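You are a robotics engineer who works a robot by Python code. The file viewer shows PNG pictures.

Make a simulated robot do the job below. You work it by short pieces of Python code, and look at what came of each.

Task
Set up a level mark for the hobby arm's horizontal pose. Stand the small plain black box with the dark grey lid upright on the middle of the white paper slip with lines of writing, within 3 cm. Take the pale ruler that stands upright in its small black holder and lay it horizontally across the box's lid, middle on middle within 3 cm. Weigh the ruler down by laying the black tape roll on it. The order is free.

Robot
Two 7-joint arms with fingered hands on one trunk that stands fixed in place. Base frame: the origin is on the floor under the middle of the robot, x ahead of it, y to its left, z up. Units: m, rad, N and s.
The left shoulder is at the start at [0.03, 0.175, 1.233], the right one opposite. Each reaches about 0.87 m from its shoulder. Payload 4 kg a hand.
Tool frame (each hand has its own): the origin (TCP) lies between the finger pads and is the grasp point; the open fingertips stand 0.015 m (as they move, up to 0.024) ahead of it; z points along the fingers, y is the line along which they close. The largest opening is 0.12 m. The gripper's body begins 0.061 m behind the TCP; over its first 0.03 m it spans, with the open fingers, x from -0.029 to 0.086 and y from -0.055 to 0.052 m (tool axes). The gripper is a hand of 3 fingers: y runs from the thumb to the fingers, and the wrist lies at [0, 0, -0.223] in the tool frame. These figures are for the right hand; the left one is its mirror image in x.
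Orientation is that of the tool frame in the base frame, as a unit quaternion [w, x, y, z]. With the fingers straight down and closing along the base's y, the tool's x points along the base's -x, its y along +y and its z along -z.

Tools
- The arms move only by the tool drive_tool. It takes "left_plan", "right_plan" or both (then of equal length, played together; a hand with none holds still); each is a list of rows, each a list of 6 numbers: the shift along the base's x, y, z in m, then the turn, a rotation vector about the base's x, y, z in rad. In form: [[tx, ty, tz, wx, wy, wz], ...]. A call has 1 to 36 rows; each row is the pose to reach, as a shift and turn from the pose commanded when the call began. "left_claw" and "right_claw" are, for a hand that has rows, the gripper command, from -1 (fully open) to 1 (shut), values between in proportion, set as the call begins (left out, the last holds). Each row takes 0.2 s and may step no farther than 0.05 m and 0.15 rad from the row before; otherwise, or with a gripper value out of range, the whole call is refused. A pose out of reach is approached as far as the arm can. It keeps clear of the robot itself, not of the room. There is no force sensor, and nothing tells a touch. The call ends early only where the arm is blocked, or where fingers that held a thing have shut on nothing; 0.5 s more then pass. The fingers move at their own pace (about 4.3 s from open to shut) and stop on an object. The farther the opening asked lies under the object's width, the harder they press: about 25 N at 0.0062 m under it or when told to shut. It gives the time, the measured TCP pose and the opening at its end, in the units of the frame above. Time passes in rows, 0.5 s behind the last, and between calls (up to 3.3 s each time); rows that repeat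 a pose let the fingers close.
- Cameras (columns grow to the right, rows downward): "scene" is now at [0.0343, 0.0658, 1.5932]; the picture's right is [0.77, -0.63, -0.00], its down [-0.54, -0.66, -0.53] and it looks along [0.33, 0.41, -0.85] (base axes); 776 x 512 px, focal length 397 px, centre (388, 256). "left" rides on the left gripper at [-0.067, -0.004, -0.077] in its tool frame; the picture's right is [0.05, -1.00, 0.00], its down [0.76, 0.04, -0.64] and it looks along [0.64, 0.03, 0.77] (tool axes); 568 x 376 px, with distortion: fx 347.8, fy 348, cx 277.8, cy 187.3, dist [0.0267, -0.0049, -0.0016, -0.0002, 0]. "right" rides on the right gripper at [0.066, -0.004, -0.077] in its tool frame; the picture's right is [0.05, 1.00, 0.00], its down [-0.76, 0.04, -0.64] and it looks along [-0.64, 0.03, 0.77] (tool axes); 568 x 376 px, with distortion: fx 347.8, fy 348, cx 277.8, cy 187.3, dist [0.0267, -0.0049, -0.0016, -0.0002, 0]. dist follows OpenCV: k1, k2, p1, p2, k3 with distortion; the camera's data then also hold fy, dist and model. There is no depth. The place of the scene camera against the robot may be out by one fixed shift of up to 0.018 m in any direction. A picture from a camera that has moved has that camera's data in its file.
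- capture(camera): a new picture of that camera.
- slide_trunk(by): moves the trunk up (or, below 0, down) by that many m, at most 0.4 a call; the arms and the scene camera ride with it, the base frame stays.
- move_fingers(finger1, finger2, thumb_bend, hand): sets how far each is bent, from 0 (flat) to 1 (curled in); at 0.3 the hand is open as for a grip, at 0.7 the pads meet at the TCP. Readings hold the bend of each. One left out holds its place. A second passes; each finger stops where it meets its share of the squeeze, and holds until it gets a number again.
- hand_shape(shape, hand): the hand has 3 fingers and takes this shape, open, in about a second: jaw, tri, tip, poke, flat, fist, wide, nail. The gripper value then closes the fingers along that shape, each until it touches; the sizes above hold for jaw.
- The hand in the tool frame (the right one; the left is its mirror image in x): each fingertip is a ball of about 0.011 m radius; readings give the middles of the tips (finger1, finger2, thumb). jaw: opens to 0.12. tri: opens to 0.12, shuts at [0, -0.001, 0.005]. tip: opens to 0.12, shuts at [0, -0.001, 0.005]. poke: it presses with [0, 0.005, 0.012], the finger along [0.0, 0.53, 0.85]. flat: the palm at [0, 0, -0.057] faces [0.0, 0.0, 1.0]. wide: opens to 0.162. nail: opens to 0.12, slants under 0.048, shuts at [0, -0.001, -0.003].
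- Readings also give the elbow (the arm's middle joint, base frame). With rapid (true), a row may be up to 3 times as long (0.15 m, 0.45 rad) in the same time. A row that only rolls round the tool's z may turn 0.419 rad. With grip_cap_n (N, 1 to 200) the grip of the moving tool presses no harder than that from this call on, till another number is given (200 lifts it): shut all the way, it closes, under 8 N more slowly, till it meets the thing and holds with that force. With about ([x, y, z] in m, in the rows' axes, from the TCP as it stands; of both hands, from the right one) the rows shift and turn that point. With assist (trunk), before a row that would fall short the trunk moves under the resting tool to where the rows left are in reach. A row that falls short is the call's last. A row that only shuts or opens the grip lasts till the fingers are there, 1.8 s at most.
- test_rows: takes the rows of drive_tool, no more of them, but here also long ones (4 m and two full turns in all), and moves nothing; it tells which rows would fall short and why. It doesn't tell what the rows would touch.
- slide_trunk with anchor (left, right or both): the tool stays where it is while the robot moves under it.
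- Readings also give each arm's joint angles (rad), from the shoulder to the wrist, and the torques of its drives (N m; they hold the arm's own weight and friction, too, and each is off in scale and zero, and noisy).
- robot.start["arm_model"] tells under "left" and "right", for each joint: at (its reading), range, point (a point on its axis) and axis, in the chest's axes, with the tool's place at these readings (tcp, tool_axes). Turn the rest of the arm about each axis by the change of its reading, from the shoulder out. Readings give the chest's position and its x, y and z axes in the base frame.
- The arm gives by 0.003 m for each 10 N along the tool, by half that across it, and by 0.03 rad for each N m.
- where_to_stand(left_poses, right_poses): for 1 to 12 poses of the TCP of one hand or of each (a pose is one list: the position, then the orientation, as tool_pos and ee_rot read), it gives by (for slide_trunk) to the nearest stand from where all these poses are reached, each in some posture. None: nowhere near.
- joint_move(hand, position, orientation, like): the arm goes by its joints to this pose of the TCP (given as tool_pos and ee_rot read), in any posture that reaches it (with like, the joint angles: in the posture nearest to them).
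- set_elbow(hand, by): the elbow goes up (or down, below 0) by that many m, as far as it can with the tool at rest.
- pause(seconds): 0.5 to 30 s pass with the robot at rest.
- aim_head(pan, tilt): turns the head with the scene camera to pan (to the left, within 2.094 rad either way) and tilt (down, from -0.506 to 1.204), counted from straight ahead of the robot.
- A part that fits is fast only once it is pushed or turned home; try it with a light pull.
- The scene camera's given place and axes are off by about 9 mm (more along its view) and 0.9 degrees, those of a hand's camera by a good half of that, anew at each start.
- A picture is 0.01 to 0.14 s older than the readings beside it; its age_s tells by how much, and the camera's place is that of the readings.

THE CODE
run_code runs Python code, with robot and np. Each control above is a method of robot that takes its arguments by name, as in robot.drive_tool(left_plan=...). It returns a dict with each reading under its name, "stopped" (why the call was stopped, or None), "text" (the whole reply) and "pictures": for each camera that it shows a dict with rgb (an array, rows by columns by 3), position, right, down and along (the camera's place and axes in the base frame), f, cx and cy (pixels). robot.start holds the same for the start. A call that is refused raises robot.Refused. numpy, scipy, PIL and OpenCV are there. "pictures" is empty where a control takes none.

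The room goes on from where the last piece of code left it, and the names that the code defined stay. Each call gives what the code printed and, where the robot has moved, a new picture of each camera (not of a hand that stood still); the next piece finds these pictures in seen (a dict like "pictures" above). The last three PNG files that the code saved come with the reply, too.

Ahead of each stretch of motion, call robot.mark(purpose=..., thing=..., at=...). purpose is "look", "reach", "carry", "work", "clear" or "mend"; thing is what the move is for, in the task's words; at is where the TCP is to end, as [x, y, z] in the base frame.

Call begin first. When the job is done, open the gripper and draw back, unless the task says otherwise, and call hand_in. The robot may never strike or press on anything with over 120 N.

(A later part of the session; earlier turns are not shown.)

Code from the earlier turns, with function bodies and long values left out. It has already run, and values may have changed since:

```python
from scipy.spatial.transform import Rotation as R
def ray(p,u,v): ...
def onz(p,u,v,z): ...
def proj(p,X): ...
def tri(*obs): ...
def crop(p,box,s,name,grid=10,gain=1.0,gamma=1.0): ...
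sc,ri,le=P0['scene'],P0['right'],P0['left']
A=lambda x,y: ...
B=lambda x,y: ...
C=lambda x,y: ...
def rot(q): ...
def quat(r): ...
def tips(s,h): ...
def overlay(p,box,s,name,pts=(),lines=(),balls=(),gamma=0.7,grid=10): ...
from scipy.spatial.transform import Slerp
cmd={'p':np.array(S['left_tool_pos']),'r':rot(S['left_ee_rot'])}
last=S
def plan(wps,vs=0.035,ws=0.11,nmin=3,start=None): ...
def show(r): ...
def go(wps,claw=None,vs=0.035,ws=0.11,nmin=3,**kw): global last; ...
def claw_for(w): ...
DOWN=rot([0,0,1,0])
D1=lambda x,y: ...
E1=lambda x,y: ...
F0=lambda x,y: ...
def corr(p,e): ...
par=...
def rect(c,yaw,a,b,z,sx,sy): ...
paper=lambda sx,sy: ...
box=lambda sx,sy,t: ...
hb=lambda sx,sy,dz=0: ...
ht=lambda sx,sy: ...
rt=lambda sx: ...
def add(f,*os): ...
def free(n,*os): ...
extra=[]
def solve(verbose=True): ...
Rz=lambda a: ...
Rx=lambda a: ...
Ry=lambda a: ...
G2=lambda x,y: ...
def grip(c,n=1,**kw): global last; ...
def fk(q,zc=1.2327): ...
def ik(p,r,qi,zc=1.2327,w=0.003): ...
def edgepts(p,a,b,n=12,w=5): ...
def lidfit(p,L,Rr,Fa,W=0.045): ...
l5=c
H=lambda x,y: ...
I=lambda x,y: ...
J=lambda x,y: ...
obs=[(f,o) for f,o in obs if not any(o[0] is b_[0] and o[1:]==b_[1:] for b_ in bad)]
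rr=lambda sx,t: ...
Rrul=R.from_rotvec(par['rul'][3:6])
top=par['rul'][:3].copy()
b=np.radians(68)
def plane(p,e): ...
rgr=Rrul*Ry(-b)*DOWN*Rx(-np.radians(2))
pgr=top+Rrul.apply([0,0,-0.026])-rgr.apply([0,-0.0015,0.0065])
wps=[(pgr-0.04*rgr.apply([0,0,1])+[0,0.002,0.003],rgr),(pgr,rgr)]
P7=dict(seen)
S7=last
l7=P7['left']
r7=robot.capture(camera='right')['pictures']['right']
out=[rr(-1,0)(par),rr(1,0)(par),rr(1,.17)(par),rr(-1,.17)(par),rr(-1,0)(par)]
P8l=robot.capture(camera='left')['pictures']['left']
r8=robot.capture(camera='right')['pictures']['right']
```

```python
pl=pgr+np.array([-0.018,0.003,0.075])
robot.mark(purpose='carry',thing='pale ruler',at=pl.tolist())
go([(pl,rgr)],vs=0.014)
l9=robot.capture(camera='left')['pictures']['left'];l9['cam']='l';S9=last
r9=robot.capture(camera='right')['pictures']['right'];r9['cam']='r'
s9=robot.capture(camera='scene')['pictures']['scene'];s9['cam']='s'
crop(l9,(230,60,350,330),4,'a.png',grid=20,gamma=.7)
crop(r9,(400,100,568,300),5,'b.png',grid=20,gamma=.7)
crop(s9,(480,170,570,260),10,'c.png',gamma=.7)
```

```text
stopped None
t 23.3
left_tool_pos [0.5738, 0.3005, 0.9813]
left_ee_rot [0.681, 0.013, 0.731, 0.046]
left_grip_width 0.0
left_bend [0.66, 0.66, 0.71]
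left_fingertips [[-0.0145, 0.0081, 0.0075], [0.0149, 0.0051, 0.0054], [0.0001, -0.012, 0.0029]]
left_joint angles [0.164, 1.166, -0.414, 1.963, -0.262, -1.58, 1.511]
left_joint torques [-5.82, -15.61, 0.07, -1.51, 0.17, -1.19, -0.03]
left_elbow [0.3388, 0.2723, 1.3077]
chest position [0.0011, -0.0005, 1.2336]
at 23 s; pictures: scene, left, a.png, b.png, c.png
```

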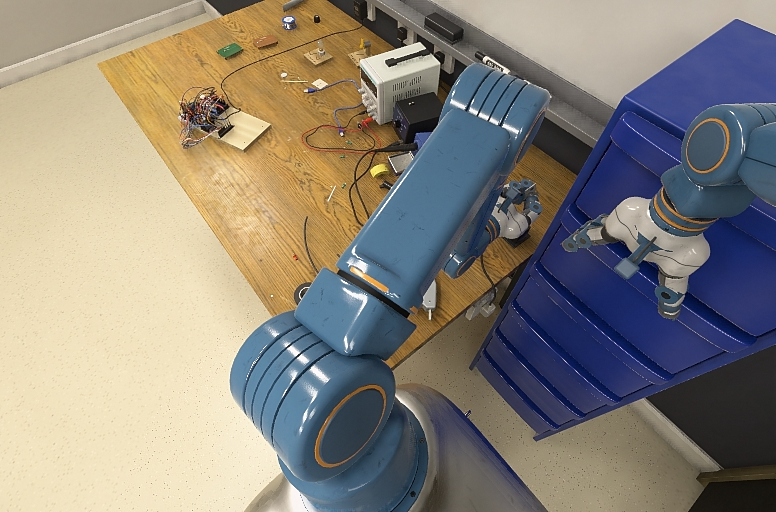

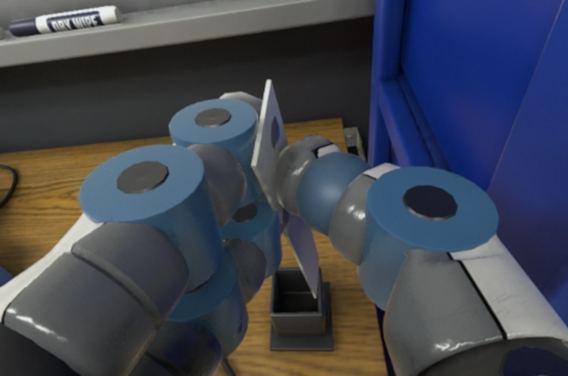

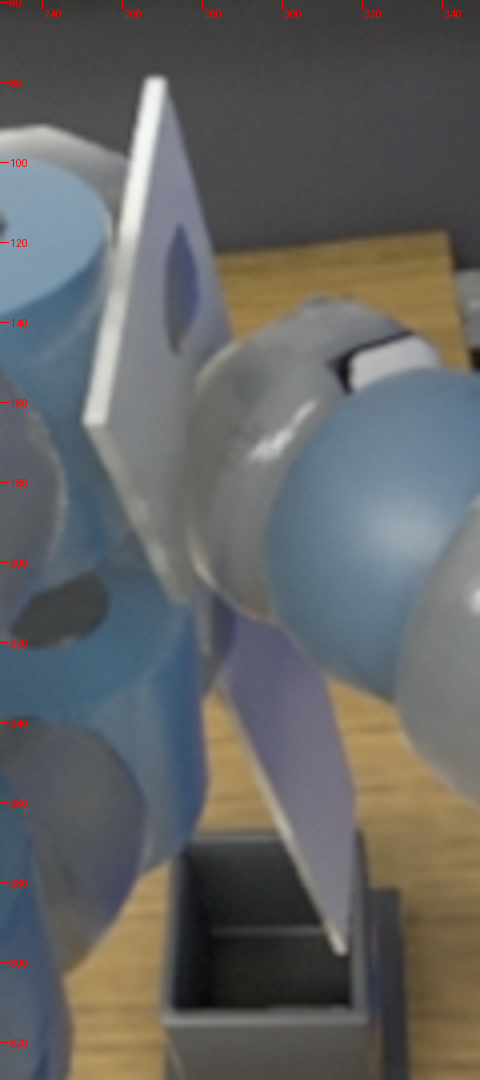

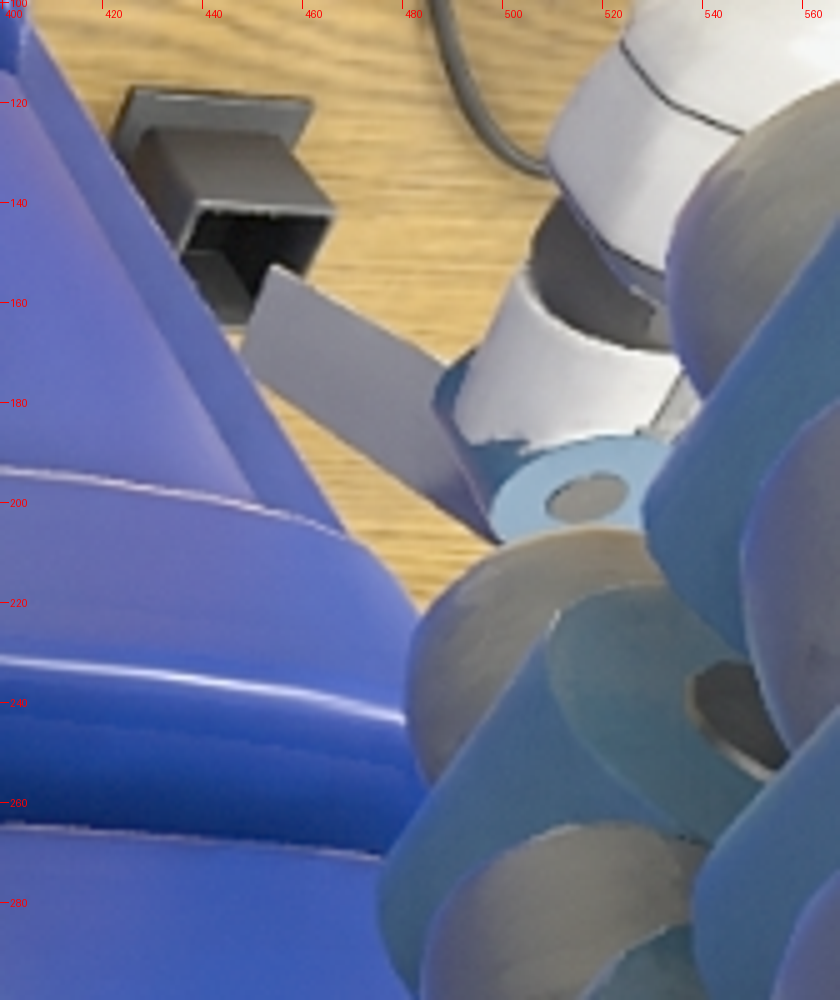

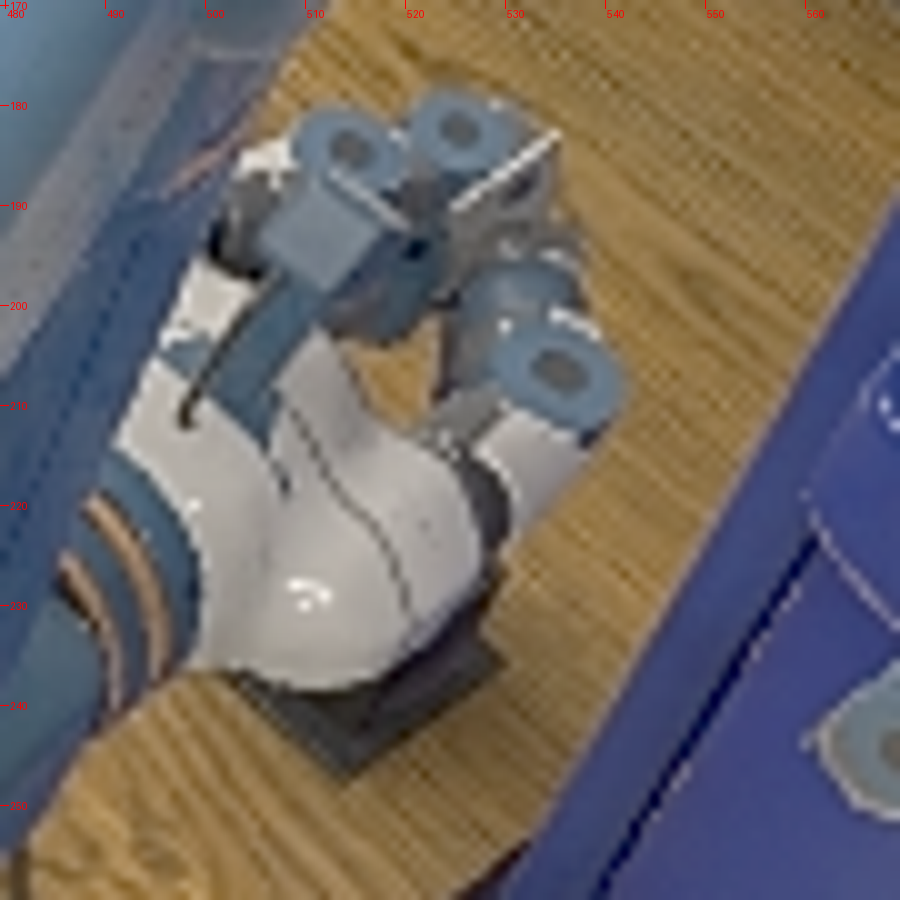

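```python
K7=lambda x,y:(l7,150+x/4-.5,60+y/4-.5)
add(rr(-1,0),K7(512,407));add(rr(1,0),K7(510,66))
add(hb(-1,1),K7(365,1119));add(hb(-1,-1),K7(702,1111));add(ht(-1,1),K7(354,922));add(ht(-1,-1),K7(635,916));add(ht(1,1),K7(384,690));add(ht(1,-1),K7(626,677))
t7=tips(S7,'left');r7_=rot(S7['left_ee_rot']);yy=r7_.apply([0,1,0])
extra.append(lambda P:(proj(corr(l7,P['l']),np.array([t7[0]-.011*yy,t7[1]-.011*yy,t7[2]+.011*yy]))-[[228,137],[241.5,214],[312.5,173]]).ravel()/[3,6,3,6,3,6])
par['rh']=np.array([.573,.298,1.005,0,-0.3,-.2]);par['L']=np.array([.17])
rh=lambda sx,t:(lambda P:P['rh'][:3]+R.from_rotvec(P['rh'][3:6]).apply([sx*P['rul'][6]/2,0,-t*P['L'][0]]))
L9=lambda x,y:(l9,230+x/4-.5,60+y/4-.5);R9=lambda x,y:(r9,400+x/5-.5,100+y/5-.5);C9=lambda x,y:(s9,480+x/10-.5,170+y/10-.5)
add(rh(-1,0),L9(93,424),C9(452,208));add(rh(1,0),L9(156,76),C9(558,132))
add(rh(-1,1),L9(341,954),R9(274,264));add(rh(1,1),L9(354,805),R9(240,365))
add(hb(-1,-1),R9(131,587));add(hb(-1,1),R9(314,596))
solve(False)
for k in('l','r','s','zt','rul','rh','L','box','paper'):print(k,par[k])
for f,(p,u,v) in obs[-10:]: print(proj(corr(p,par[p['cam']]),f(par))[0]-[u,v],end=' ')
r9_=rot(S9['left_ee_rot']);p9=np.array(S9['left_tool_pos'])
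Rin=r9_.inv()*R.from_rotvec(par['rh'][3:]);cin=r9_.inv().apply(rh(0,.5)(par)-p9)
print('\nruler axes in tool\n',Rin.as_matrix(),'centre',cin)
print('tips in ruler frame',R.from_rotvec(par['rh'][3:]).inv().apply(tips(S9,'left')-par['rh'][:3]))
c=l5;print(lidfit(c,np.vstack([edgepts(c,(104,4),(140,110),15),edgepts(c,(184,235),(216,330),15)]),edgepts(c,(395,5),(348,328),30),edgepts(c,(226,339),(340,335))))
```

```text
l [ 0.004   0.0122  0.0106  0.017  -0.0064  0.0184]
r [-0.0066  0.0296  0.0001  0.1122 -0.0113 -0.0165]
s [-0.0286  0.0322 -0.0054  0.0216  0.0105 -0.0066]
zt [0.7529]
rul [ 0.5858  0.2931  0.9228  0.0937 -0.2243  0.0072  0.0248]
rh [ 0.5699  0.2984  0.9948  0.0118 -0.3236 -0.1453]
L [0.1707]
box [ 0.3994  0.2754 -0.0696  0.0986  0.0437  0.0942]
paper [ 0.1562  0.3387 -0.1413  0.0674  0.1187]
[-0.4942  1.1262] [ 2.0335 -0.2313] [-0.2653 -0.5385] [1.5735 0.2975] [0.7624 6.8029] [-0.5393 13.7041] [0.2494 5.4023] [-0.1096 11.6657] [  1.1925 -73.1351] [ -0.1486 -72.7279] 
ruler axes in tool
 [[-0.3939  0.036  -0.9185]
 [-0.1576  0.9818  0.106 ]
 [ 0.9055  0.1865 -0.3811]] centre [ 0.0651 -0.0098  0.0276]
tips in ruler frame [[ 0.0104  0.011  -0.0027]
 [-0.0027  0.0087 -0.0292]
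 [ 0.0036 -0.0091 -0.0165]]
(array([0.1479, 0.3377, 0.8455]), array([ 0.9889, -0.1459,  0.0269]), array([-0.0272, -0.0003,  0.9996]))
at 23 s; pictures: none, as the robot has not moved
```

```python
obs=obs[:-2];add(hb(-1,-1),R9(131,87));add(hb(-1,1),R9(314,96))
solve(False)
for k in('l','r','s','zt','rul','rh','L','box','paper'):print(k,par[k])
for f,(p,u,v) in obs[-10:]: print(proj(corr(p,par[p['cam']]),f(par))[0]-[u,v],end=' ')
print(extra[0](par))
Rin=r9_.inv()*R.from_rotvec(par['rh'][3:]);cin=r9_.inv().apply(rh(0,.5)(par)-p9)
print('\nruler axes in tool\n',Rin.as_matrix(),'centre',cin)
print('tips in ruler frame',R.from_rotvec(par['rh'][3:]).inv().apply(tips(S9,'left')-par['rh'][:3]))
c=l5;print(lidfit(c,np.vstack([edgepts(c,(104,4),(140,110),15),edgepts(c,(184,235),(216,330),15)]),edgepts(c,(395,5),(348,328),30),edgepts(c,(226,339),(340,335))))
```

```text
l [ 0.0035  0.0019 -0.0032 -0.0111  0.0049  0.0107]
r [-0.0017 -0.0034  0.0108 -0.0023 -0.0008 -0.0042]
s [ 0.0029 -0.0006 -0.0053 -0.0064 -0.0146 -0.0049]
zt [0.7632]
rul [ 0.5898  0.2918  0.9327  0.0833 -0.3078  0.004   0.0251]
rh [ 0.5685  0.2963  1.0081 -0.0066 -0.307  -0.1451]
L [0.1653]
box [ 0.414   0.2746 -0.0399  0.108   0.0449  0.0888]
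paper [ 0.1619  0.3346 -0.1349  0.0698  0.1196]
[-0.0873 -0.1606] [0.0983 0.4847] [-0.2244 -0.0439] [0.1622 0.7012] [0.1322 0.3282] [ 0.568 -0.454] [-0.2173 -1.3412] [-0.5415 -1.3781] [1.6036 0.224 ] [1.8185 0.0814] [-0.012  -0.1523 -0.0375 -0.4243  0.5557  0.6055]

ruler axes in tool
 [[-0.3797  0.0549 -0.9235]
 [-0.1562  0.9801  0.1225]
 [ 0.9118  0.1908 -0.3635]] centre [ 0.0498 -0.0118  0.0227]
tips in ruler frame [[ 0.0074  0.0131 -0.0153]
 [-0.0052  0.0113 -0.0421]
 [ 0.0008 -0.0067 -0.0296]]
(array([0.1626, 0.3344, 0.8513]), array([ 0.9911, -0.133 , -0.0014]), array([ 0.0011, -0.0021,  1.    ]))
at 23 s; pictures: none, as the robot has not moved
```

```python
e0=extra[0]
extra[:]=[lambda P:e0(P)[1::2], lambda P:(R.from_rotvec(P['rh'][3:]).inv().apply(tips(S9,'left')-P['rh'][:3])[:,1]@[.25,.25,.5]-0.0003)/0.0007]
solve(False)
for k in('l','zt','rul','rh','L','box','paper'):print(k,par[k])
Rin=r9_.inv()*R.from_rotvec(par['rh'][3:]);cin=r9_.inv().apply(rh(0,.5)(par)-p9)
print(Rin.as_matrix(),cin,R.from_rotvec(par['rh'][3:]).inv().apply(tips(S9,'left')-par['rh'][:3]))
c=l5;BOX,ax,_=lidfit(c,np.vstack([edgepts(c,(104,4),(140,110),15),edgepts(c,(184,235),(216,330),15)]),edgepts(c,(395,5),(348,328),30),edgepts(c,(226,339),(340,335)));print(BOX,ax)
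psi=np.arctan2(ax[1],ax[0])
rpl=Rz(psi)*Rx(-np.pi/2)*Rin.inv()
ppl=BOX+Rz(psi).apply([0,0.007,0.001])-rpl.apply(cin)
print('place',ppl,rpl.as_matrix())
qa=np.array(S9['left_joint angles'])
qb,e=ik(ppl+[0,0,.035],rpl,np.array([1.8,1.3,0,1.6,0.6,1.2,0.2]));print(qa,qb,e)
cor=np.array([[sx*.0125,0,sz*.083] for sx in(-1,1) for sz in(-1,1)])
for t in np.linspace(0,1,11):
    p,r,pts=fk(qa+(qb-qa)*t);cc=p+r.apply(cin+Rin.apply(cor))
    print(round(t,1),p,r.apply([0,0,1]),'free end',cc[[0,2]].mean(0),'wrist',pts[5])
print('direct turn',(rpl*rgr.inv()).as_rotvec())
```

```text
l [ 0.0011  0.0021 -0.0031 -0.0106  0.0045  0.0107]
zt [0.7631]
rul [ 0.5899  0.2943  0.9326  0.0837 -0.3079  0.0041  0.0251]
rh [ 0.5686  0.2988  1.0081 -0.0063 -0.3072 -0.145 ]
L [0.1656]
box [ 0.414   0.277  -0.0407  0.108   0.0449  0.0888]
paper [ 0.162   0.3372 -0.135   0.0697  0.1196]
[[-0.3799  0.0546 -0.9234]
 [-0.1561  0.9802  0.1221]
 [ 0.9118  0.1905 -0.3639]] [ 0.05   -0.0093  0.023 ] [[ 0.0077  0.0106 -0.0154]
 [-0.005   0.0089 -0.0422]
 [ 0.0011 -0.0092 -0.0297]]
[0.1628 0.3368 0.8513] [ 0.9911 -0.1333 -0.0009]
place [0.1678 0.3995 0.8502] [[-0.4996 -0.1384  0.8551]
 [-0.8645  0.1419 -0.4822]
 [-0.0546 -0.9802 -0.1905]]
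[ 0.164  1.166 -0.414  1.963 -0.262 -1.58   1.511] [ 1.8975  1.127   0.2478  1.8032  0.7811  1.1974 -0.043 ] 2.5964727176106667e-05
0.0 [0.5737 0.3016 0.9812] [ 0.9964  0.0515 -0.0679] free end [0.6185 0.2956 0.85  ] wrist [0.3519 0.2902 0.9963]
0.1 [0.528  0.3828 0.8979] [ 0.892   0.2694 -0.363 ] free end [0.5291 0.3899 0.7593] wrist [0.3294 0.3228 0.9787]
0.2 [0.4537 0.4398 0.8233] [ 0.6753  0.387  -0.6279] free end [0.41   0.4399 0.6916] wrist [0.3033 0.3537 0.9631]
0.3 [0.3653 0.4647 0.7641] [ 0.4111  0.3688 -0.8337] free end [0.2869 0.4425 0.6518] wrist [0.2738 0.3826 0.9497]
0.4 [0.2802 0.4577 0.7249] [ 0.1759  0.2171 -0.9602] free end [0.1827 0.4068 0.6401] wrist [0.241  0.4093 0.9386]
0.5 [0.2131 0.4274 0.7076] [ 0.0369 -0.0289 -0.9989] free end [0.1121 0.3494 0.6528] wrist [0.2049 0.4338 0.9299]
0.6 [0.1728 0.3883 0.7117] [ 0.0328 -0.3025 -0.9526] free end [0.0794 0.2894 0.684 ] wrist [0.1655 0.4556 0.9237]
0.7 [0.1592 0.3565 0.7349] [ 0.1632 -0.5293 -0.8326] free end [0.0793 0.2433 0.7273] wrist [0.1229 0.4743 0.9202]
0.8 [0.1637 0.3453 0.7738] [ 0.3889 -0.6482 -0.6547] free end [0.1008 0.2216 0.7776] wrist [0.0771 0.4895 0.9196]
0.9 [0.1718 0.3606 0.825 ] [ 0.6439 -0.629  -0.4357] free end [0.1298 0.2285 0.8314] wrist [0.0285 0.5006 0.922 ]
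1.0 [0.1678 0.3995 0.8852] [ 0.8551 -0.4822 -0.1905] free end [0.1527 0.2615 0.8873] wrist [-0.0225  0.5068  0.9277]
direct turn [-1.5249  0.4524 -0.2336]
at 23 s; pictures: none, as the robot has not moved
```

```python
sl=Slerp([0,1],R.concatenate([rgr,rpl]))
def simulate(wps,q,**k):
    rows,_,_=plan(wps,**k)
    for i,w in enumerate(rows):
        p=cmd['p']+w[:3];r=R.from_rotvec(w[3:])*cmd['r'];q,e=ik(p,r,q);cc=p+r.apply(cin+Rin.apply(cor))
        if i%2==0 or i==len(rows)-1: print(i,p,q.round(2),round(e,4),'end',cc[[0,2]].mean(0).round(3),'elbow',fk(q)[2][3].round(2),'wrist',fk(q)[2][5].round(2))
wA=[([.51,.34,1.0],sl(.1)),([.36,.44,.98],sl(.55)),(ppl+[.03,.025,.075],rpl),(ppl+[0,0,.025],rpl)]
print(robot.test_rows(left_plan=plan(wA+[(ppl,rpl)])[0])['text'])
simulate(wA,qa)
```

```text
every row is in reach
left fingertips at the last pose, as now bent (base frame): [[0.179, 0.41, 0.842], [0.164, 0.385, 0.843], [0.171, 0.397, 0.861]]
0 [0.5667 0.3068 0.9842] [ 0.17  1.14 -0.42  1.99 -0.28 -1.58  1.53] 0.0 end [0.61  0.298 0.853] elbow [0.34 0.28 1.31] wrist [0.35 0.3  1.  ]
2 [0.5196 0.3341 0.9992] [ 0.24  1.05 -0.48  2.13 -0.44 -1.64  1.64] 0.0 end [0.559 0.31  0.868] elbow [0.32 0.31 1.33] wrist [0.3  0.33 1.02]
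4 [0.4717 0.3689 0.9984] [ 0.35  0.99 -0.56  2.19 -0.66 -1.65  1.84] 0.0 end [0.503 0.32  0.872] elbow [0.3  0.34 1.34] wrist [0.25 0.38 1.04]
6 [0.4289 0.4068 0.993 ] [ 0.48  0.96 -0.64  2.15 -0.9  -1.66  2.07] 0.0 end [0.451 0.333 0.878] elbow [0.28 0.37 1.34] wrist [0.21 0.43 1.04]
8 [0.3872 0.4342 0.9853] [ 0.59  0.96 -0.7   2.09 -1.1  -1.69  2.3 ] 0.0 end [0.4   0.338 0.886] elbow [0.26 0.4  1.33] wrist [0.17 0.47 1.04]
10 [0.3422 0.4398 0.9766] [ 0.69  0.99 -0.74  2.06 -1.27 -1.75  2.47] 0.0 end [0.347 0.326 0.898] elbow [0.24 0.42 1.31] wrist [0.13 0.5  1.03]
12 [0.2922 0.4374 0.9654] [ 0.79  1.04 -0.78  2.02 -1.43 -1.84  2.6 ] 0.0 end [0.289 0.31  0.911] elbow [0.22 0.44 1.29] wrist [0.09 0.51 1.02]
14 [0.2426 0.4325 0.9494] [ 0.9   1.12 -0.8   1.95 -1.57 -1.92  2.71] 0.0 end [0.233 0.297 0.922] elbow [0.2  0.46 1.26] wrist [0.05 0.52 1.  ]
16 [0.1998 0.4249 0.9267] [ 1.    1.22 -0.81  1.85 -1.68 -1.99  2.83] 0.0 end [0.185 0.287 0.927] elbow [0.18 0.47 1.22] wrist [0.01 0.53 0.97]
18 [0.1726 0.4048 0.8856] [ 1.08  1.35 -0.78  1.79 -1.68 -1.98  2.75] 0.0 end [0.157 0.267 0.888] elbow [0.16 0.48 1.18] wrist [-0.02  0.51  0.93]
19 [0.1678 0.3995 0.8752] [ 1.09  1.37 -0.77  1.77 -1.68 -1.97  2.74] 0.0 end [0.153 0.262 0.877] elbow [0.16 0.48 1.17] wrist [-0.02  0.51  0.92]
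at 23 s; pictures: scene
```

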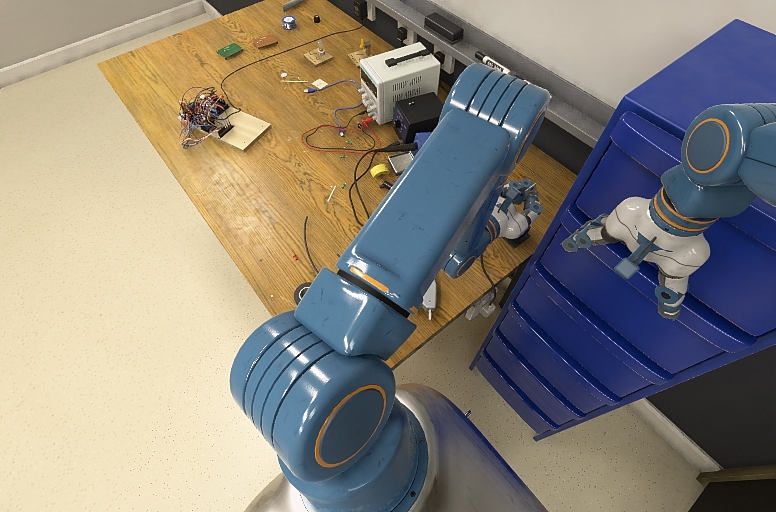

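```python
wA=[([.51,.34,1.0],sl(.1)),([.36,.43,.975],sl(.55)),(ppl+[.03,.015,.06],rpl),(ppl+[0,0,.02],rpl)]
t_=robot.test_rows(left_plan=plan(wA+[(ppl,rpl),(ppl+Rz(psi).apply([-.04,0.02,0]),rpl)])[0])['text'];print(t_)
if t_.startswith('every'):
    robot.mark(purpose='carry',thing='pale ruler',at=ppl.tolist())
    go(wA,vs=0.03,ws=0.10)
```

```text
every row is in reach
left fingertips at the last pose, as now bent (base frame): [[0.142, 0.435, 0.842], [0.127, 0.41, 0.843], [0.134, 0.422, 0.861]]
stopped None
t 28.1
left_tool_pos [0.1661, 0.4004, 0.873]
left_ee_rot [0.336, -0.374, 0.675, -0.54]
left_grip_width 0.0001
left_bend [0.66, 0.66, 0.71]
left_fingertips [[-0.0145, 0.0081, 0.0075], [0.0153, 0.0071, 0.0066], [0.0001, -0.012, 0.0029]]
left_joint angles [1.241, 1.272, -0.574, 1.763, -1.808, -1.787, 2.775]
left_joint torques [-0.96, -14.59, -2.58, 1.12, -0.22, -1.07, -0.01]
left_elbow [0.1168, 0.4946, 1.1898]
chest position [0.001, -0.0003, 1.2336]
at 28 s; pictures: scene, left
```

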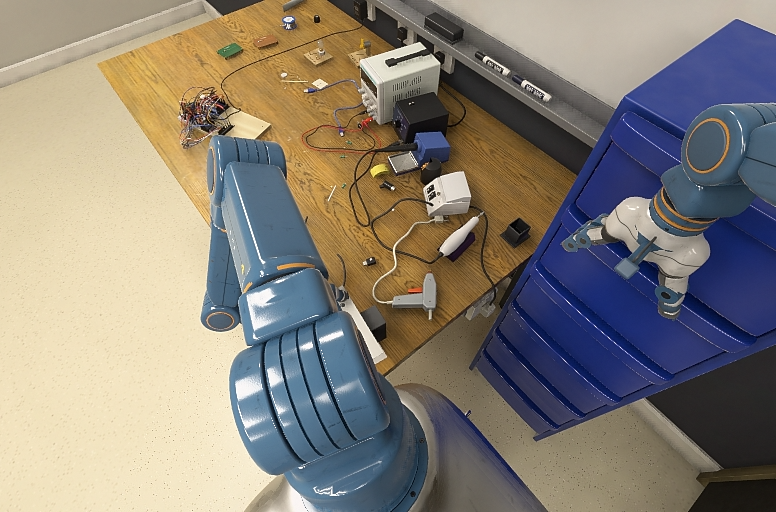

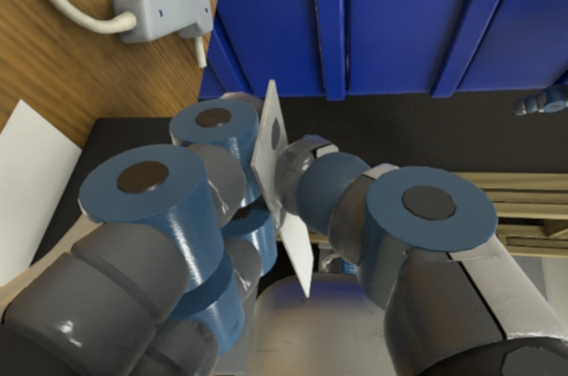

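```python
P10=dict(seen);S10=last;l10=P10['left'];s10=P10['scene'];l10['cam']='l';s10['cam']='s'
def boxlines():
    T=[BOX+Rz(psi).apply([sx*.055,sy*.0225,0]) for sx,sy in[(1,1),(1,-1),(-1,-1),(-1,1),(1,1)]]
    return [T,[t-[0,0,.089] for t in T]]+[[t,t-[0,0,.089]] for t in T[:4]]
paperl=[paper(*s)(par) for s in[(1,1),(1,-1),(-1,-1),(-1,1),(1,1)]]
overlay(corr(l10,par['l']),(0,60,350,330),4,'a.png',lines=boxlines()+[paperl],grid=20)
crop(l10,(230,60,350,330),4,'b.png',grid=20,gamma=1)
overlay(corr(s10,par['s']),(315,275,415,380),10,'c.png',lines=boxlines()+[paperl])
```

```text
at 28 s; pictures: a.png, b.png, c.png
```

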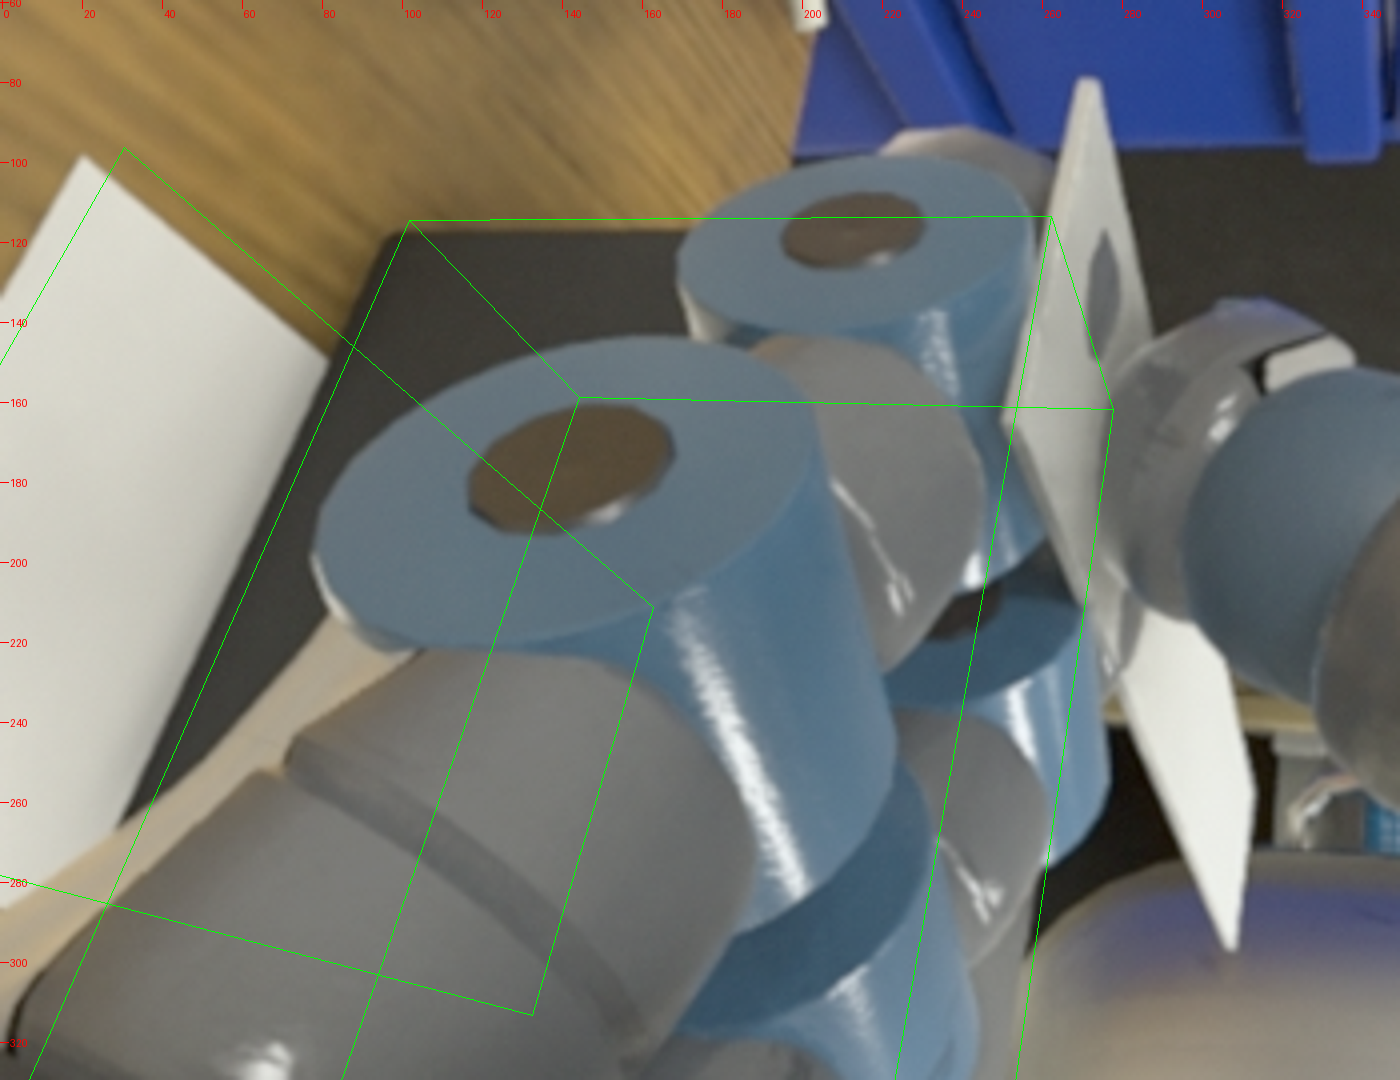

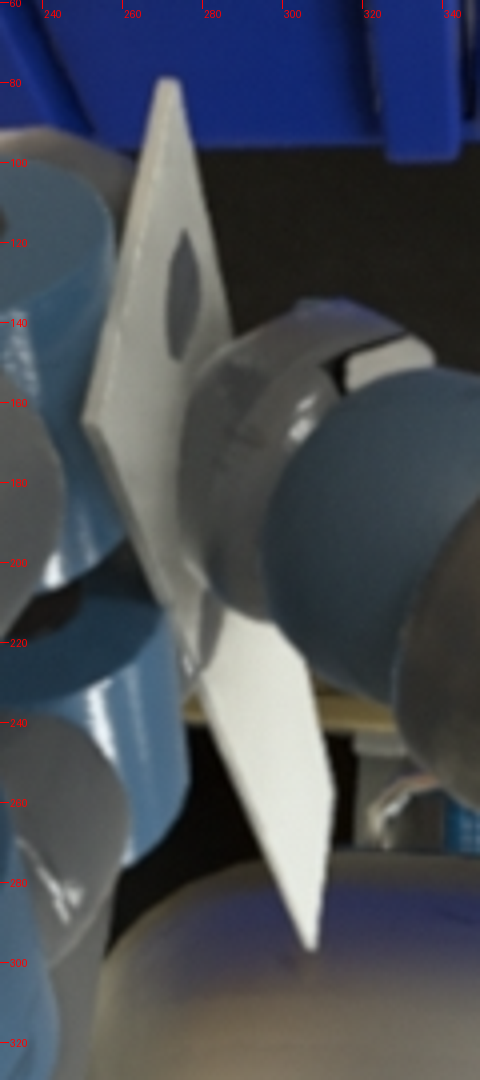

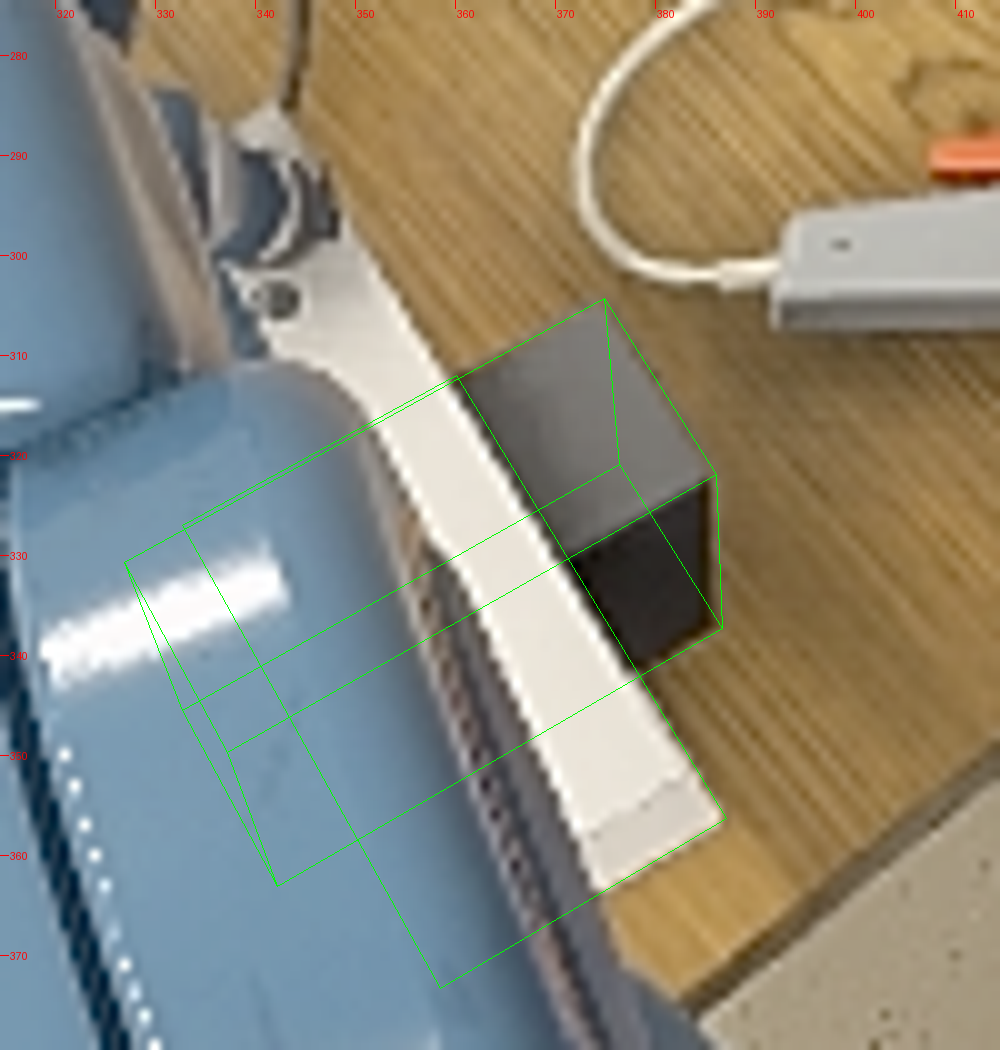

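```python
M10=lambda x,y:(l10,x/4-.5,60+y/4-.5);L10=lambda x,y:(l10,230+x/4-.5,60+y/4-.5);C10=lambda x,y:(s10,315+x/10-.5,275+y/10-.5)
par['b2']=np.array([.162,.337,-.134])
b2=lambda sx,sy,t:(lambda P:rect(P['b2'],P['b2'][2],*P['box'][3:5],P['zt'][0]+.0003+t*P['box'][5],sx,sy))
add(paper(1,1),M10(83,153));add(paper(1,-1),C10(724,818))
add(b2(1,1,0),M10(386,231));add(b2(1,1,1),C10(603,299));add(b2(1,-1,1),C10(711,478));add(b2(1,-1,0),C10(716,628))
add(b2(-1,1,1),(l5,219,339.2));add(b2(-1,-1,1),(l5,347,334.8))
par['rh2']=np.r_[.175,.425,.873,(Rz(psi)*Rx(-np.pi/2)).as_rotvec()]
def rhk(k): return lambda sx,t:(lambda P:P[k][:3]+R.from_rotvec(P[k][3:6]).apply([sx*P['rul'][6]/2,0,-t*P['L'][0]]))
rh2=rhk('rh2')
add(rh2(-1,0),L10(92,424));add(rh2(1,0),L10(169,77),C10(277,106))
add(rh2(-1,1),L10(310,952),C10(578,838));add(rh2(1,1),L10(333,797),C10(692,770))
extra.append(lambda P:(R.from_rotvec(P['rh2'][3:]).inv().apply(tips(S10,'left')-P['rh2'][:3])[:,1]@[.25,.25,.5]-0.0003)/0.0007)
solve(False)
for k in('l','zt','rul','rh2','L','box','b2','paper'):print(k,par[k])
for f,(p,u,v) in obs[-15:]: print((proj(corr(p,par[p['cam']]),f(par))[0]-[u,v]).round(1),end=' ')
print('\nlid z',b2(0,0,1)(par),'ruler centre',rh2(0,.5)(par));print(R.from_rotvec(par['rh2'][3:]).as_matrix())
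print('tips',tips(S10,'left'),R.from_rotvec(par['rh2'][3:]).inv().apply(tips(S10,'left')-par['rh2'][:3]))
r10=rot(S10['left_ee_rot']);p10=np.array(S10['left_tool_pos'])
print('cam in tool',r10.inv().apply(l10['position']-p10),r9_.inv().apply(l9['position']-p9),r7_.inv().apply(l7['position']-S7['left_tool_pos']))
print('cmd',cmd['p'],(r10*cmd['r'].inv()).as_rotvec())
```

```text
l [ 0.0022  0.0027 -0.0009 -0.0077  0.0033  0.0101]
zt [0.7608]
rul [ 0.5915  0.2936  0.9306  0.0832 -0.3079  0.0048  0.0255]
rh2 [ 0.1747  0.4223  0.8742 -1.5508  0.0676 -0.1334]
L [0.1656]
box [ 0.4131  0.2761 -0.0422  0.1082  0.0447  0.0897]
b2 [ 0.1619  0.3362 -0.1306]
paper [ 0.1609  0.3367 -0.1351  0.0694  0.1196]
[-0.1  0.2] [ 0.4 -0. ] [ 0.4 -0.1] [ 0.1 -0. ] [ 0.5 -0.6] [ 0.5 -0.1] [-0.4  1. ] [0.4 0.5] [-0.  -0.4] [0.1 0.6] [-0.3 -0.9] [ 0.7 -0.5] [-0.6  0.6] [-0.3 -0.5] [-0.3  0.2] 
lid z [0.1619 0.3362 0.8508] ruler centre [0.1641 0.3402 0.8725]
[[ 0.9909  0.043   0.1275]
 [-0.1282  0.0147  0.9916]
 [ 0.0407 -0.999   0.0201]]
tips [[0.1786 0.4105 0.8643]
 [0.1632 0.3849 0.864 ]
 [0.1702 0.3973 0.8842]] [[ 0.0049  0.0098 -0.0114]
 [-0.007   0.0091 -0.0387]
 [-0.0008 -0.0106 -0.0252]]
cam in tool [-0.0668 -0.0026 -0.075 ] [-0.067  -0.0039 -0.0758] [-0.0678 -0.0019 -0.0764]
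cmd [0.1678 0.3995 0.8702] [-0.004   0.0028  0.0062]
at 28 s; pictures: none, as the robot has not moved
```

```python
BOX=b2(0,0,1)(par)+[0,0.001,0];psi=-0.133
Rin=r10.inv()*R.from_rotvec(par['rh2'][3:]);cin=r10.inv().apply(rh2(0,.5)(par)-p10)
rpl=Rz(psi)*Rx(-np.pi/2)*Rin.inv()
ppl=BOX+Rz(psi).apply([0,0.004,0.001])-rpl.apply(cin);print(ppl)
robot.mark(purpose='carry',thing='pale ruler',at=ppl.tolist())
go([(ppl,rpl)],nmin=6)
S11=last
l11=robot.capture(camera='left')['pictures']['left'];s11=robot.capture(camera='scene')['pictures']['scene']
crop(l11,(230,60,350,330),4,'b.png',grid=20,gamma=1)
overlay(corr(l11,par['l']),(0,60,350,330),4,'a.png',lines=boxlines(),grid=20)
overlay(corr(s11,par['s']),(315,275,415,380),10,'c.png',lines=boxlines()[:1])
```

```text
[0.1647 0.4014 0.8513]
stopped None
t 29.6
left_tool_pos [0.163, 0.4019, 0.8531]
left_ee_rot [0.319, -0.385, 0.678, -0.538]
left_grip_width 0.0001
left_bend [0.66, 0.66, 0.71]
left_fingertips [[-0.0145, 0.0081, 0.0075], [0.0153, 0.0071, 0.0066], [0.0001, -0.012, 0.0029]]
left_joint angles [1.251, 1.316, -0.576, 1.707, -1.791, -1.768, 2.82]
left_joint torques [-0.78, -14.88, -2.69, 1.05, -0.26, -1.12, -0.06]
left_elbow [0.1168, 0.493, 1.1751]
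chest position [0.0008, -0.0003, 1.2336]
at 30 s; pictures: scene, left, b.png, a.png, c.png
```

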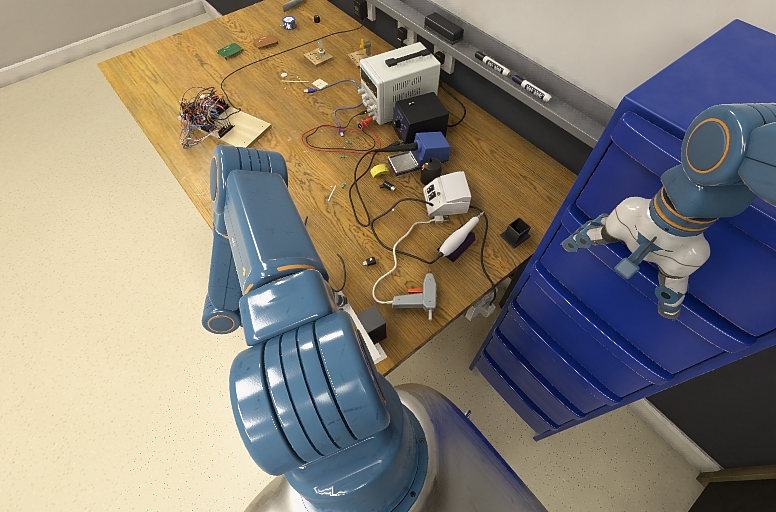

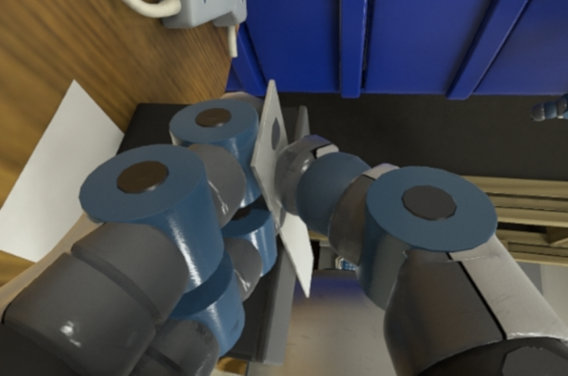

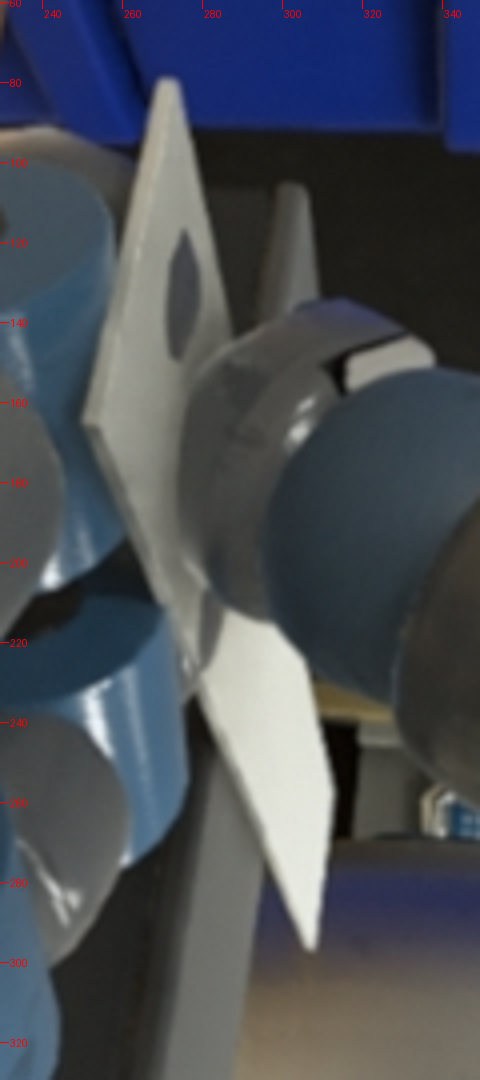

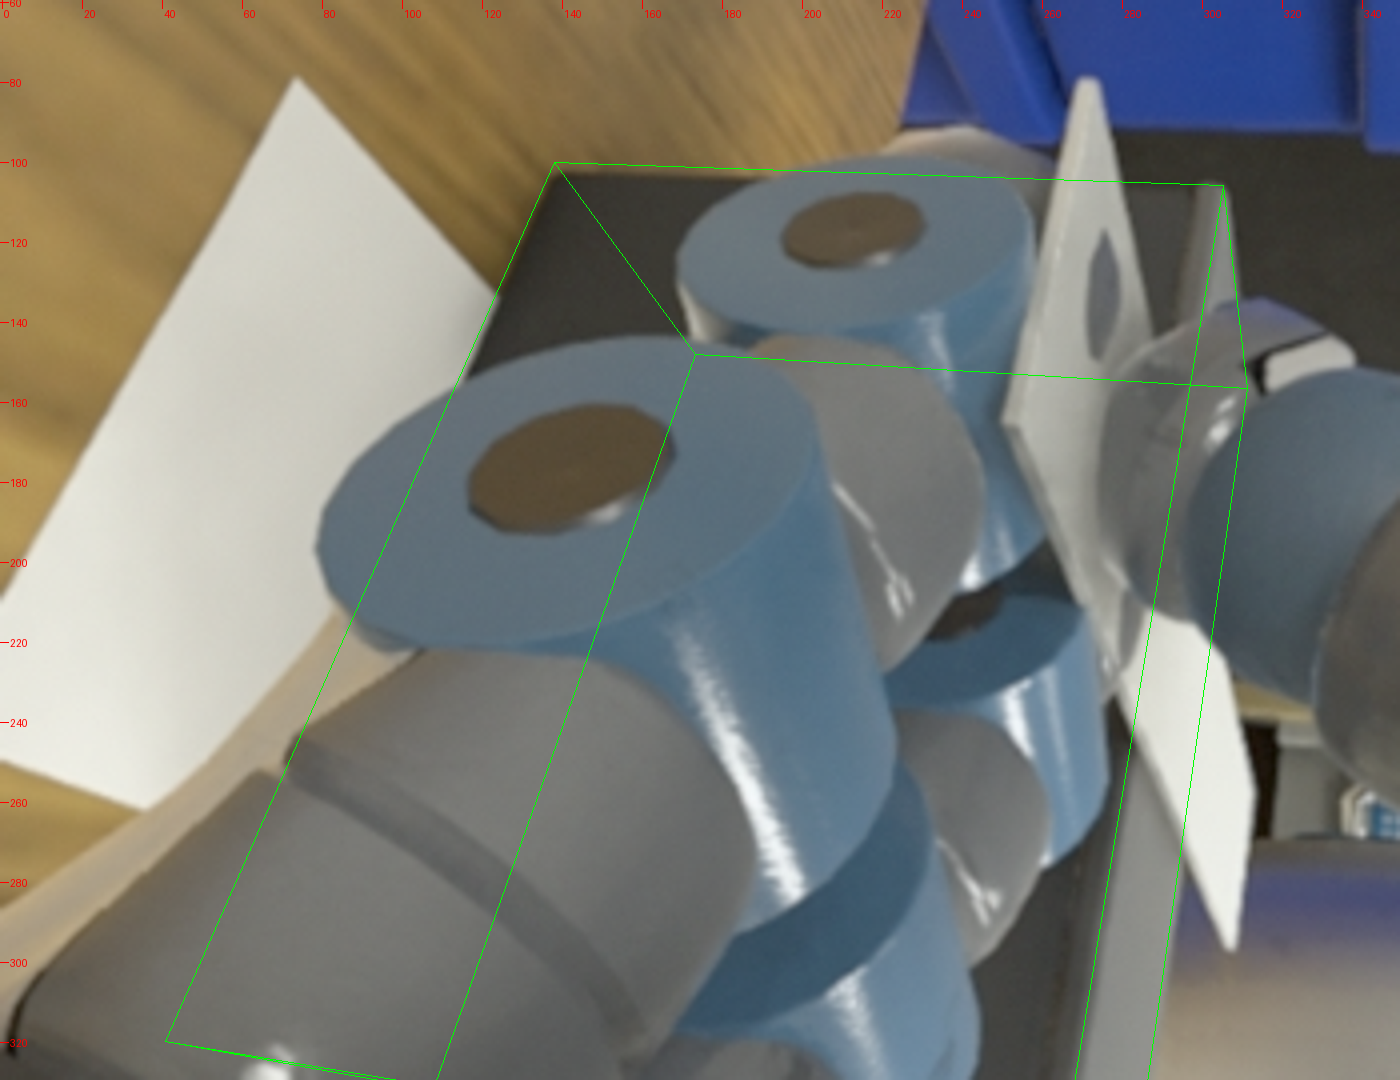

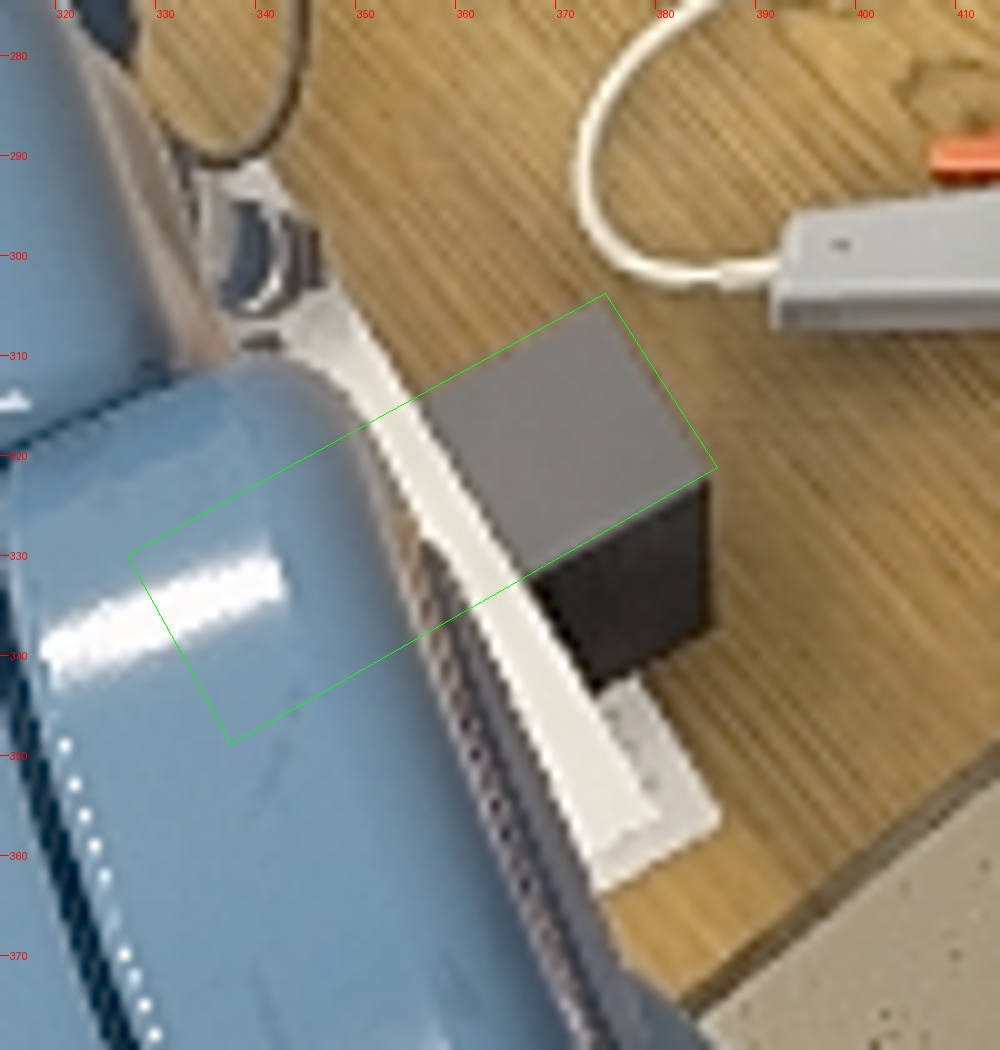

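```python
robot.mark(purpose='clear',thing='pale ruler',at=(ppl-[0,0,.002]).tolist())
go([(ppl-[0,0,.002],rpl)],claw=claw_for(0.026),nmin=4)
S12=last
l12=robot.capture(camera='left')['pictures']['left'];s12=robot.capture(camera='scene')['pictures']['scene']
overlay(corr(s12,par['s']),(315,275,415,380),10,'c.png',lines=boxlines()[:1])
crop(le,(185,90,255,155),14,'a.png',gamma=.6)
crop(P7['scene'],(285,272,330,317),20,'b.png',gamma=.6)
```

```text
stopped None
t 31.6
left_tool_pos [0.1632, 0.4016, 0.8504]
left_ee_rot [0.319, -0.387, 0.678, -0.538]
left_grip_width 0.0264
left_bend [0.62, 0.61, 0.61]
left_fingertips [[-0.0153, 0.0236, 0.0052], [0.015, 0.0233, 0.0053], [0.0002, -0.0245, 0.0038]]
left_joint angles [1.253, 1.319, -0.576, 1.703, -1.789, -1.766, 2.822]
left_joint torques [-1.2, -14.25, -2.32, 0.84, -0.19, -0.99, 0.02]
left_elbow [0.1156, 0.4914, 1.1742]
chest position [0.0008, -0.0003, 1.2336]
at 32 s; pictures: scene, left, c.png, a.png, b.png
```

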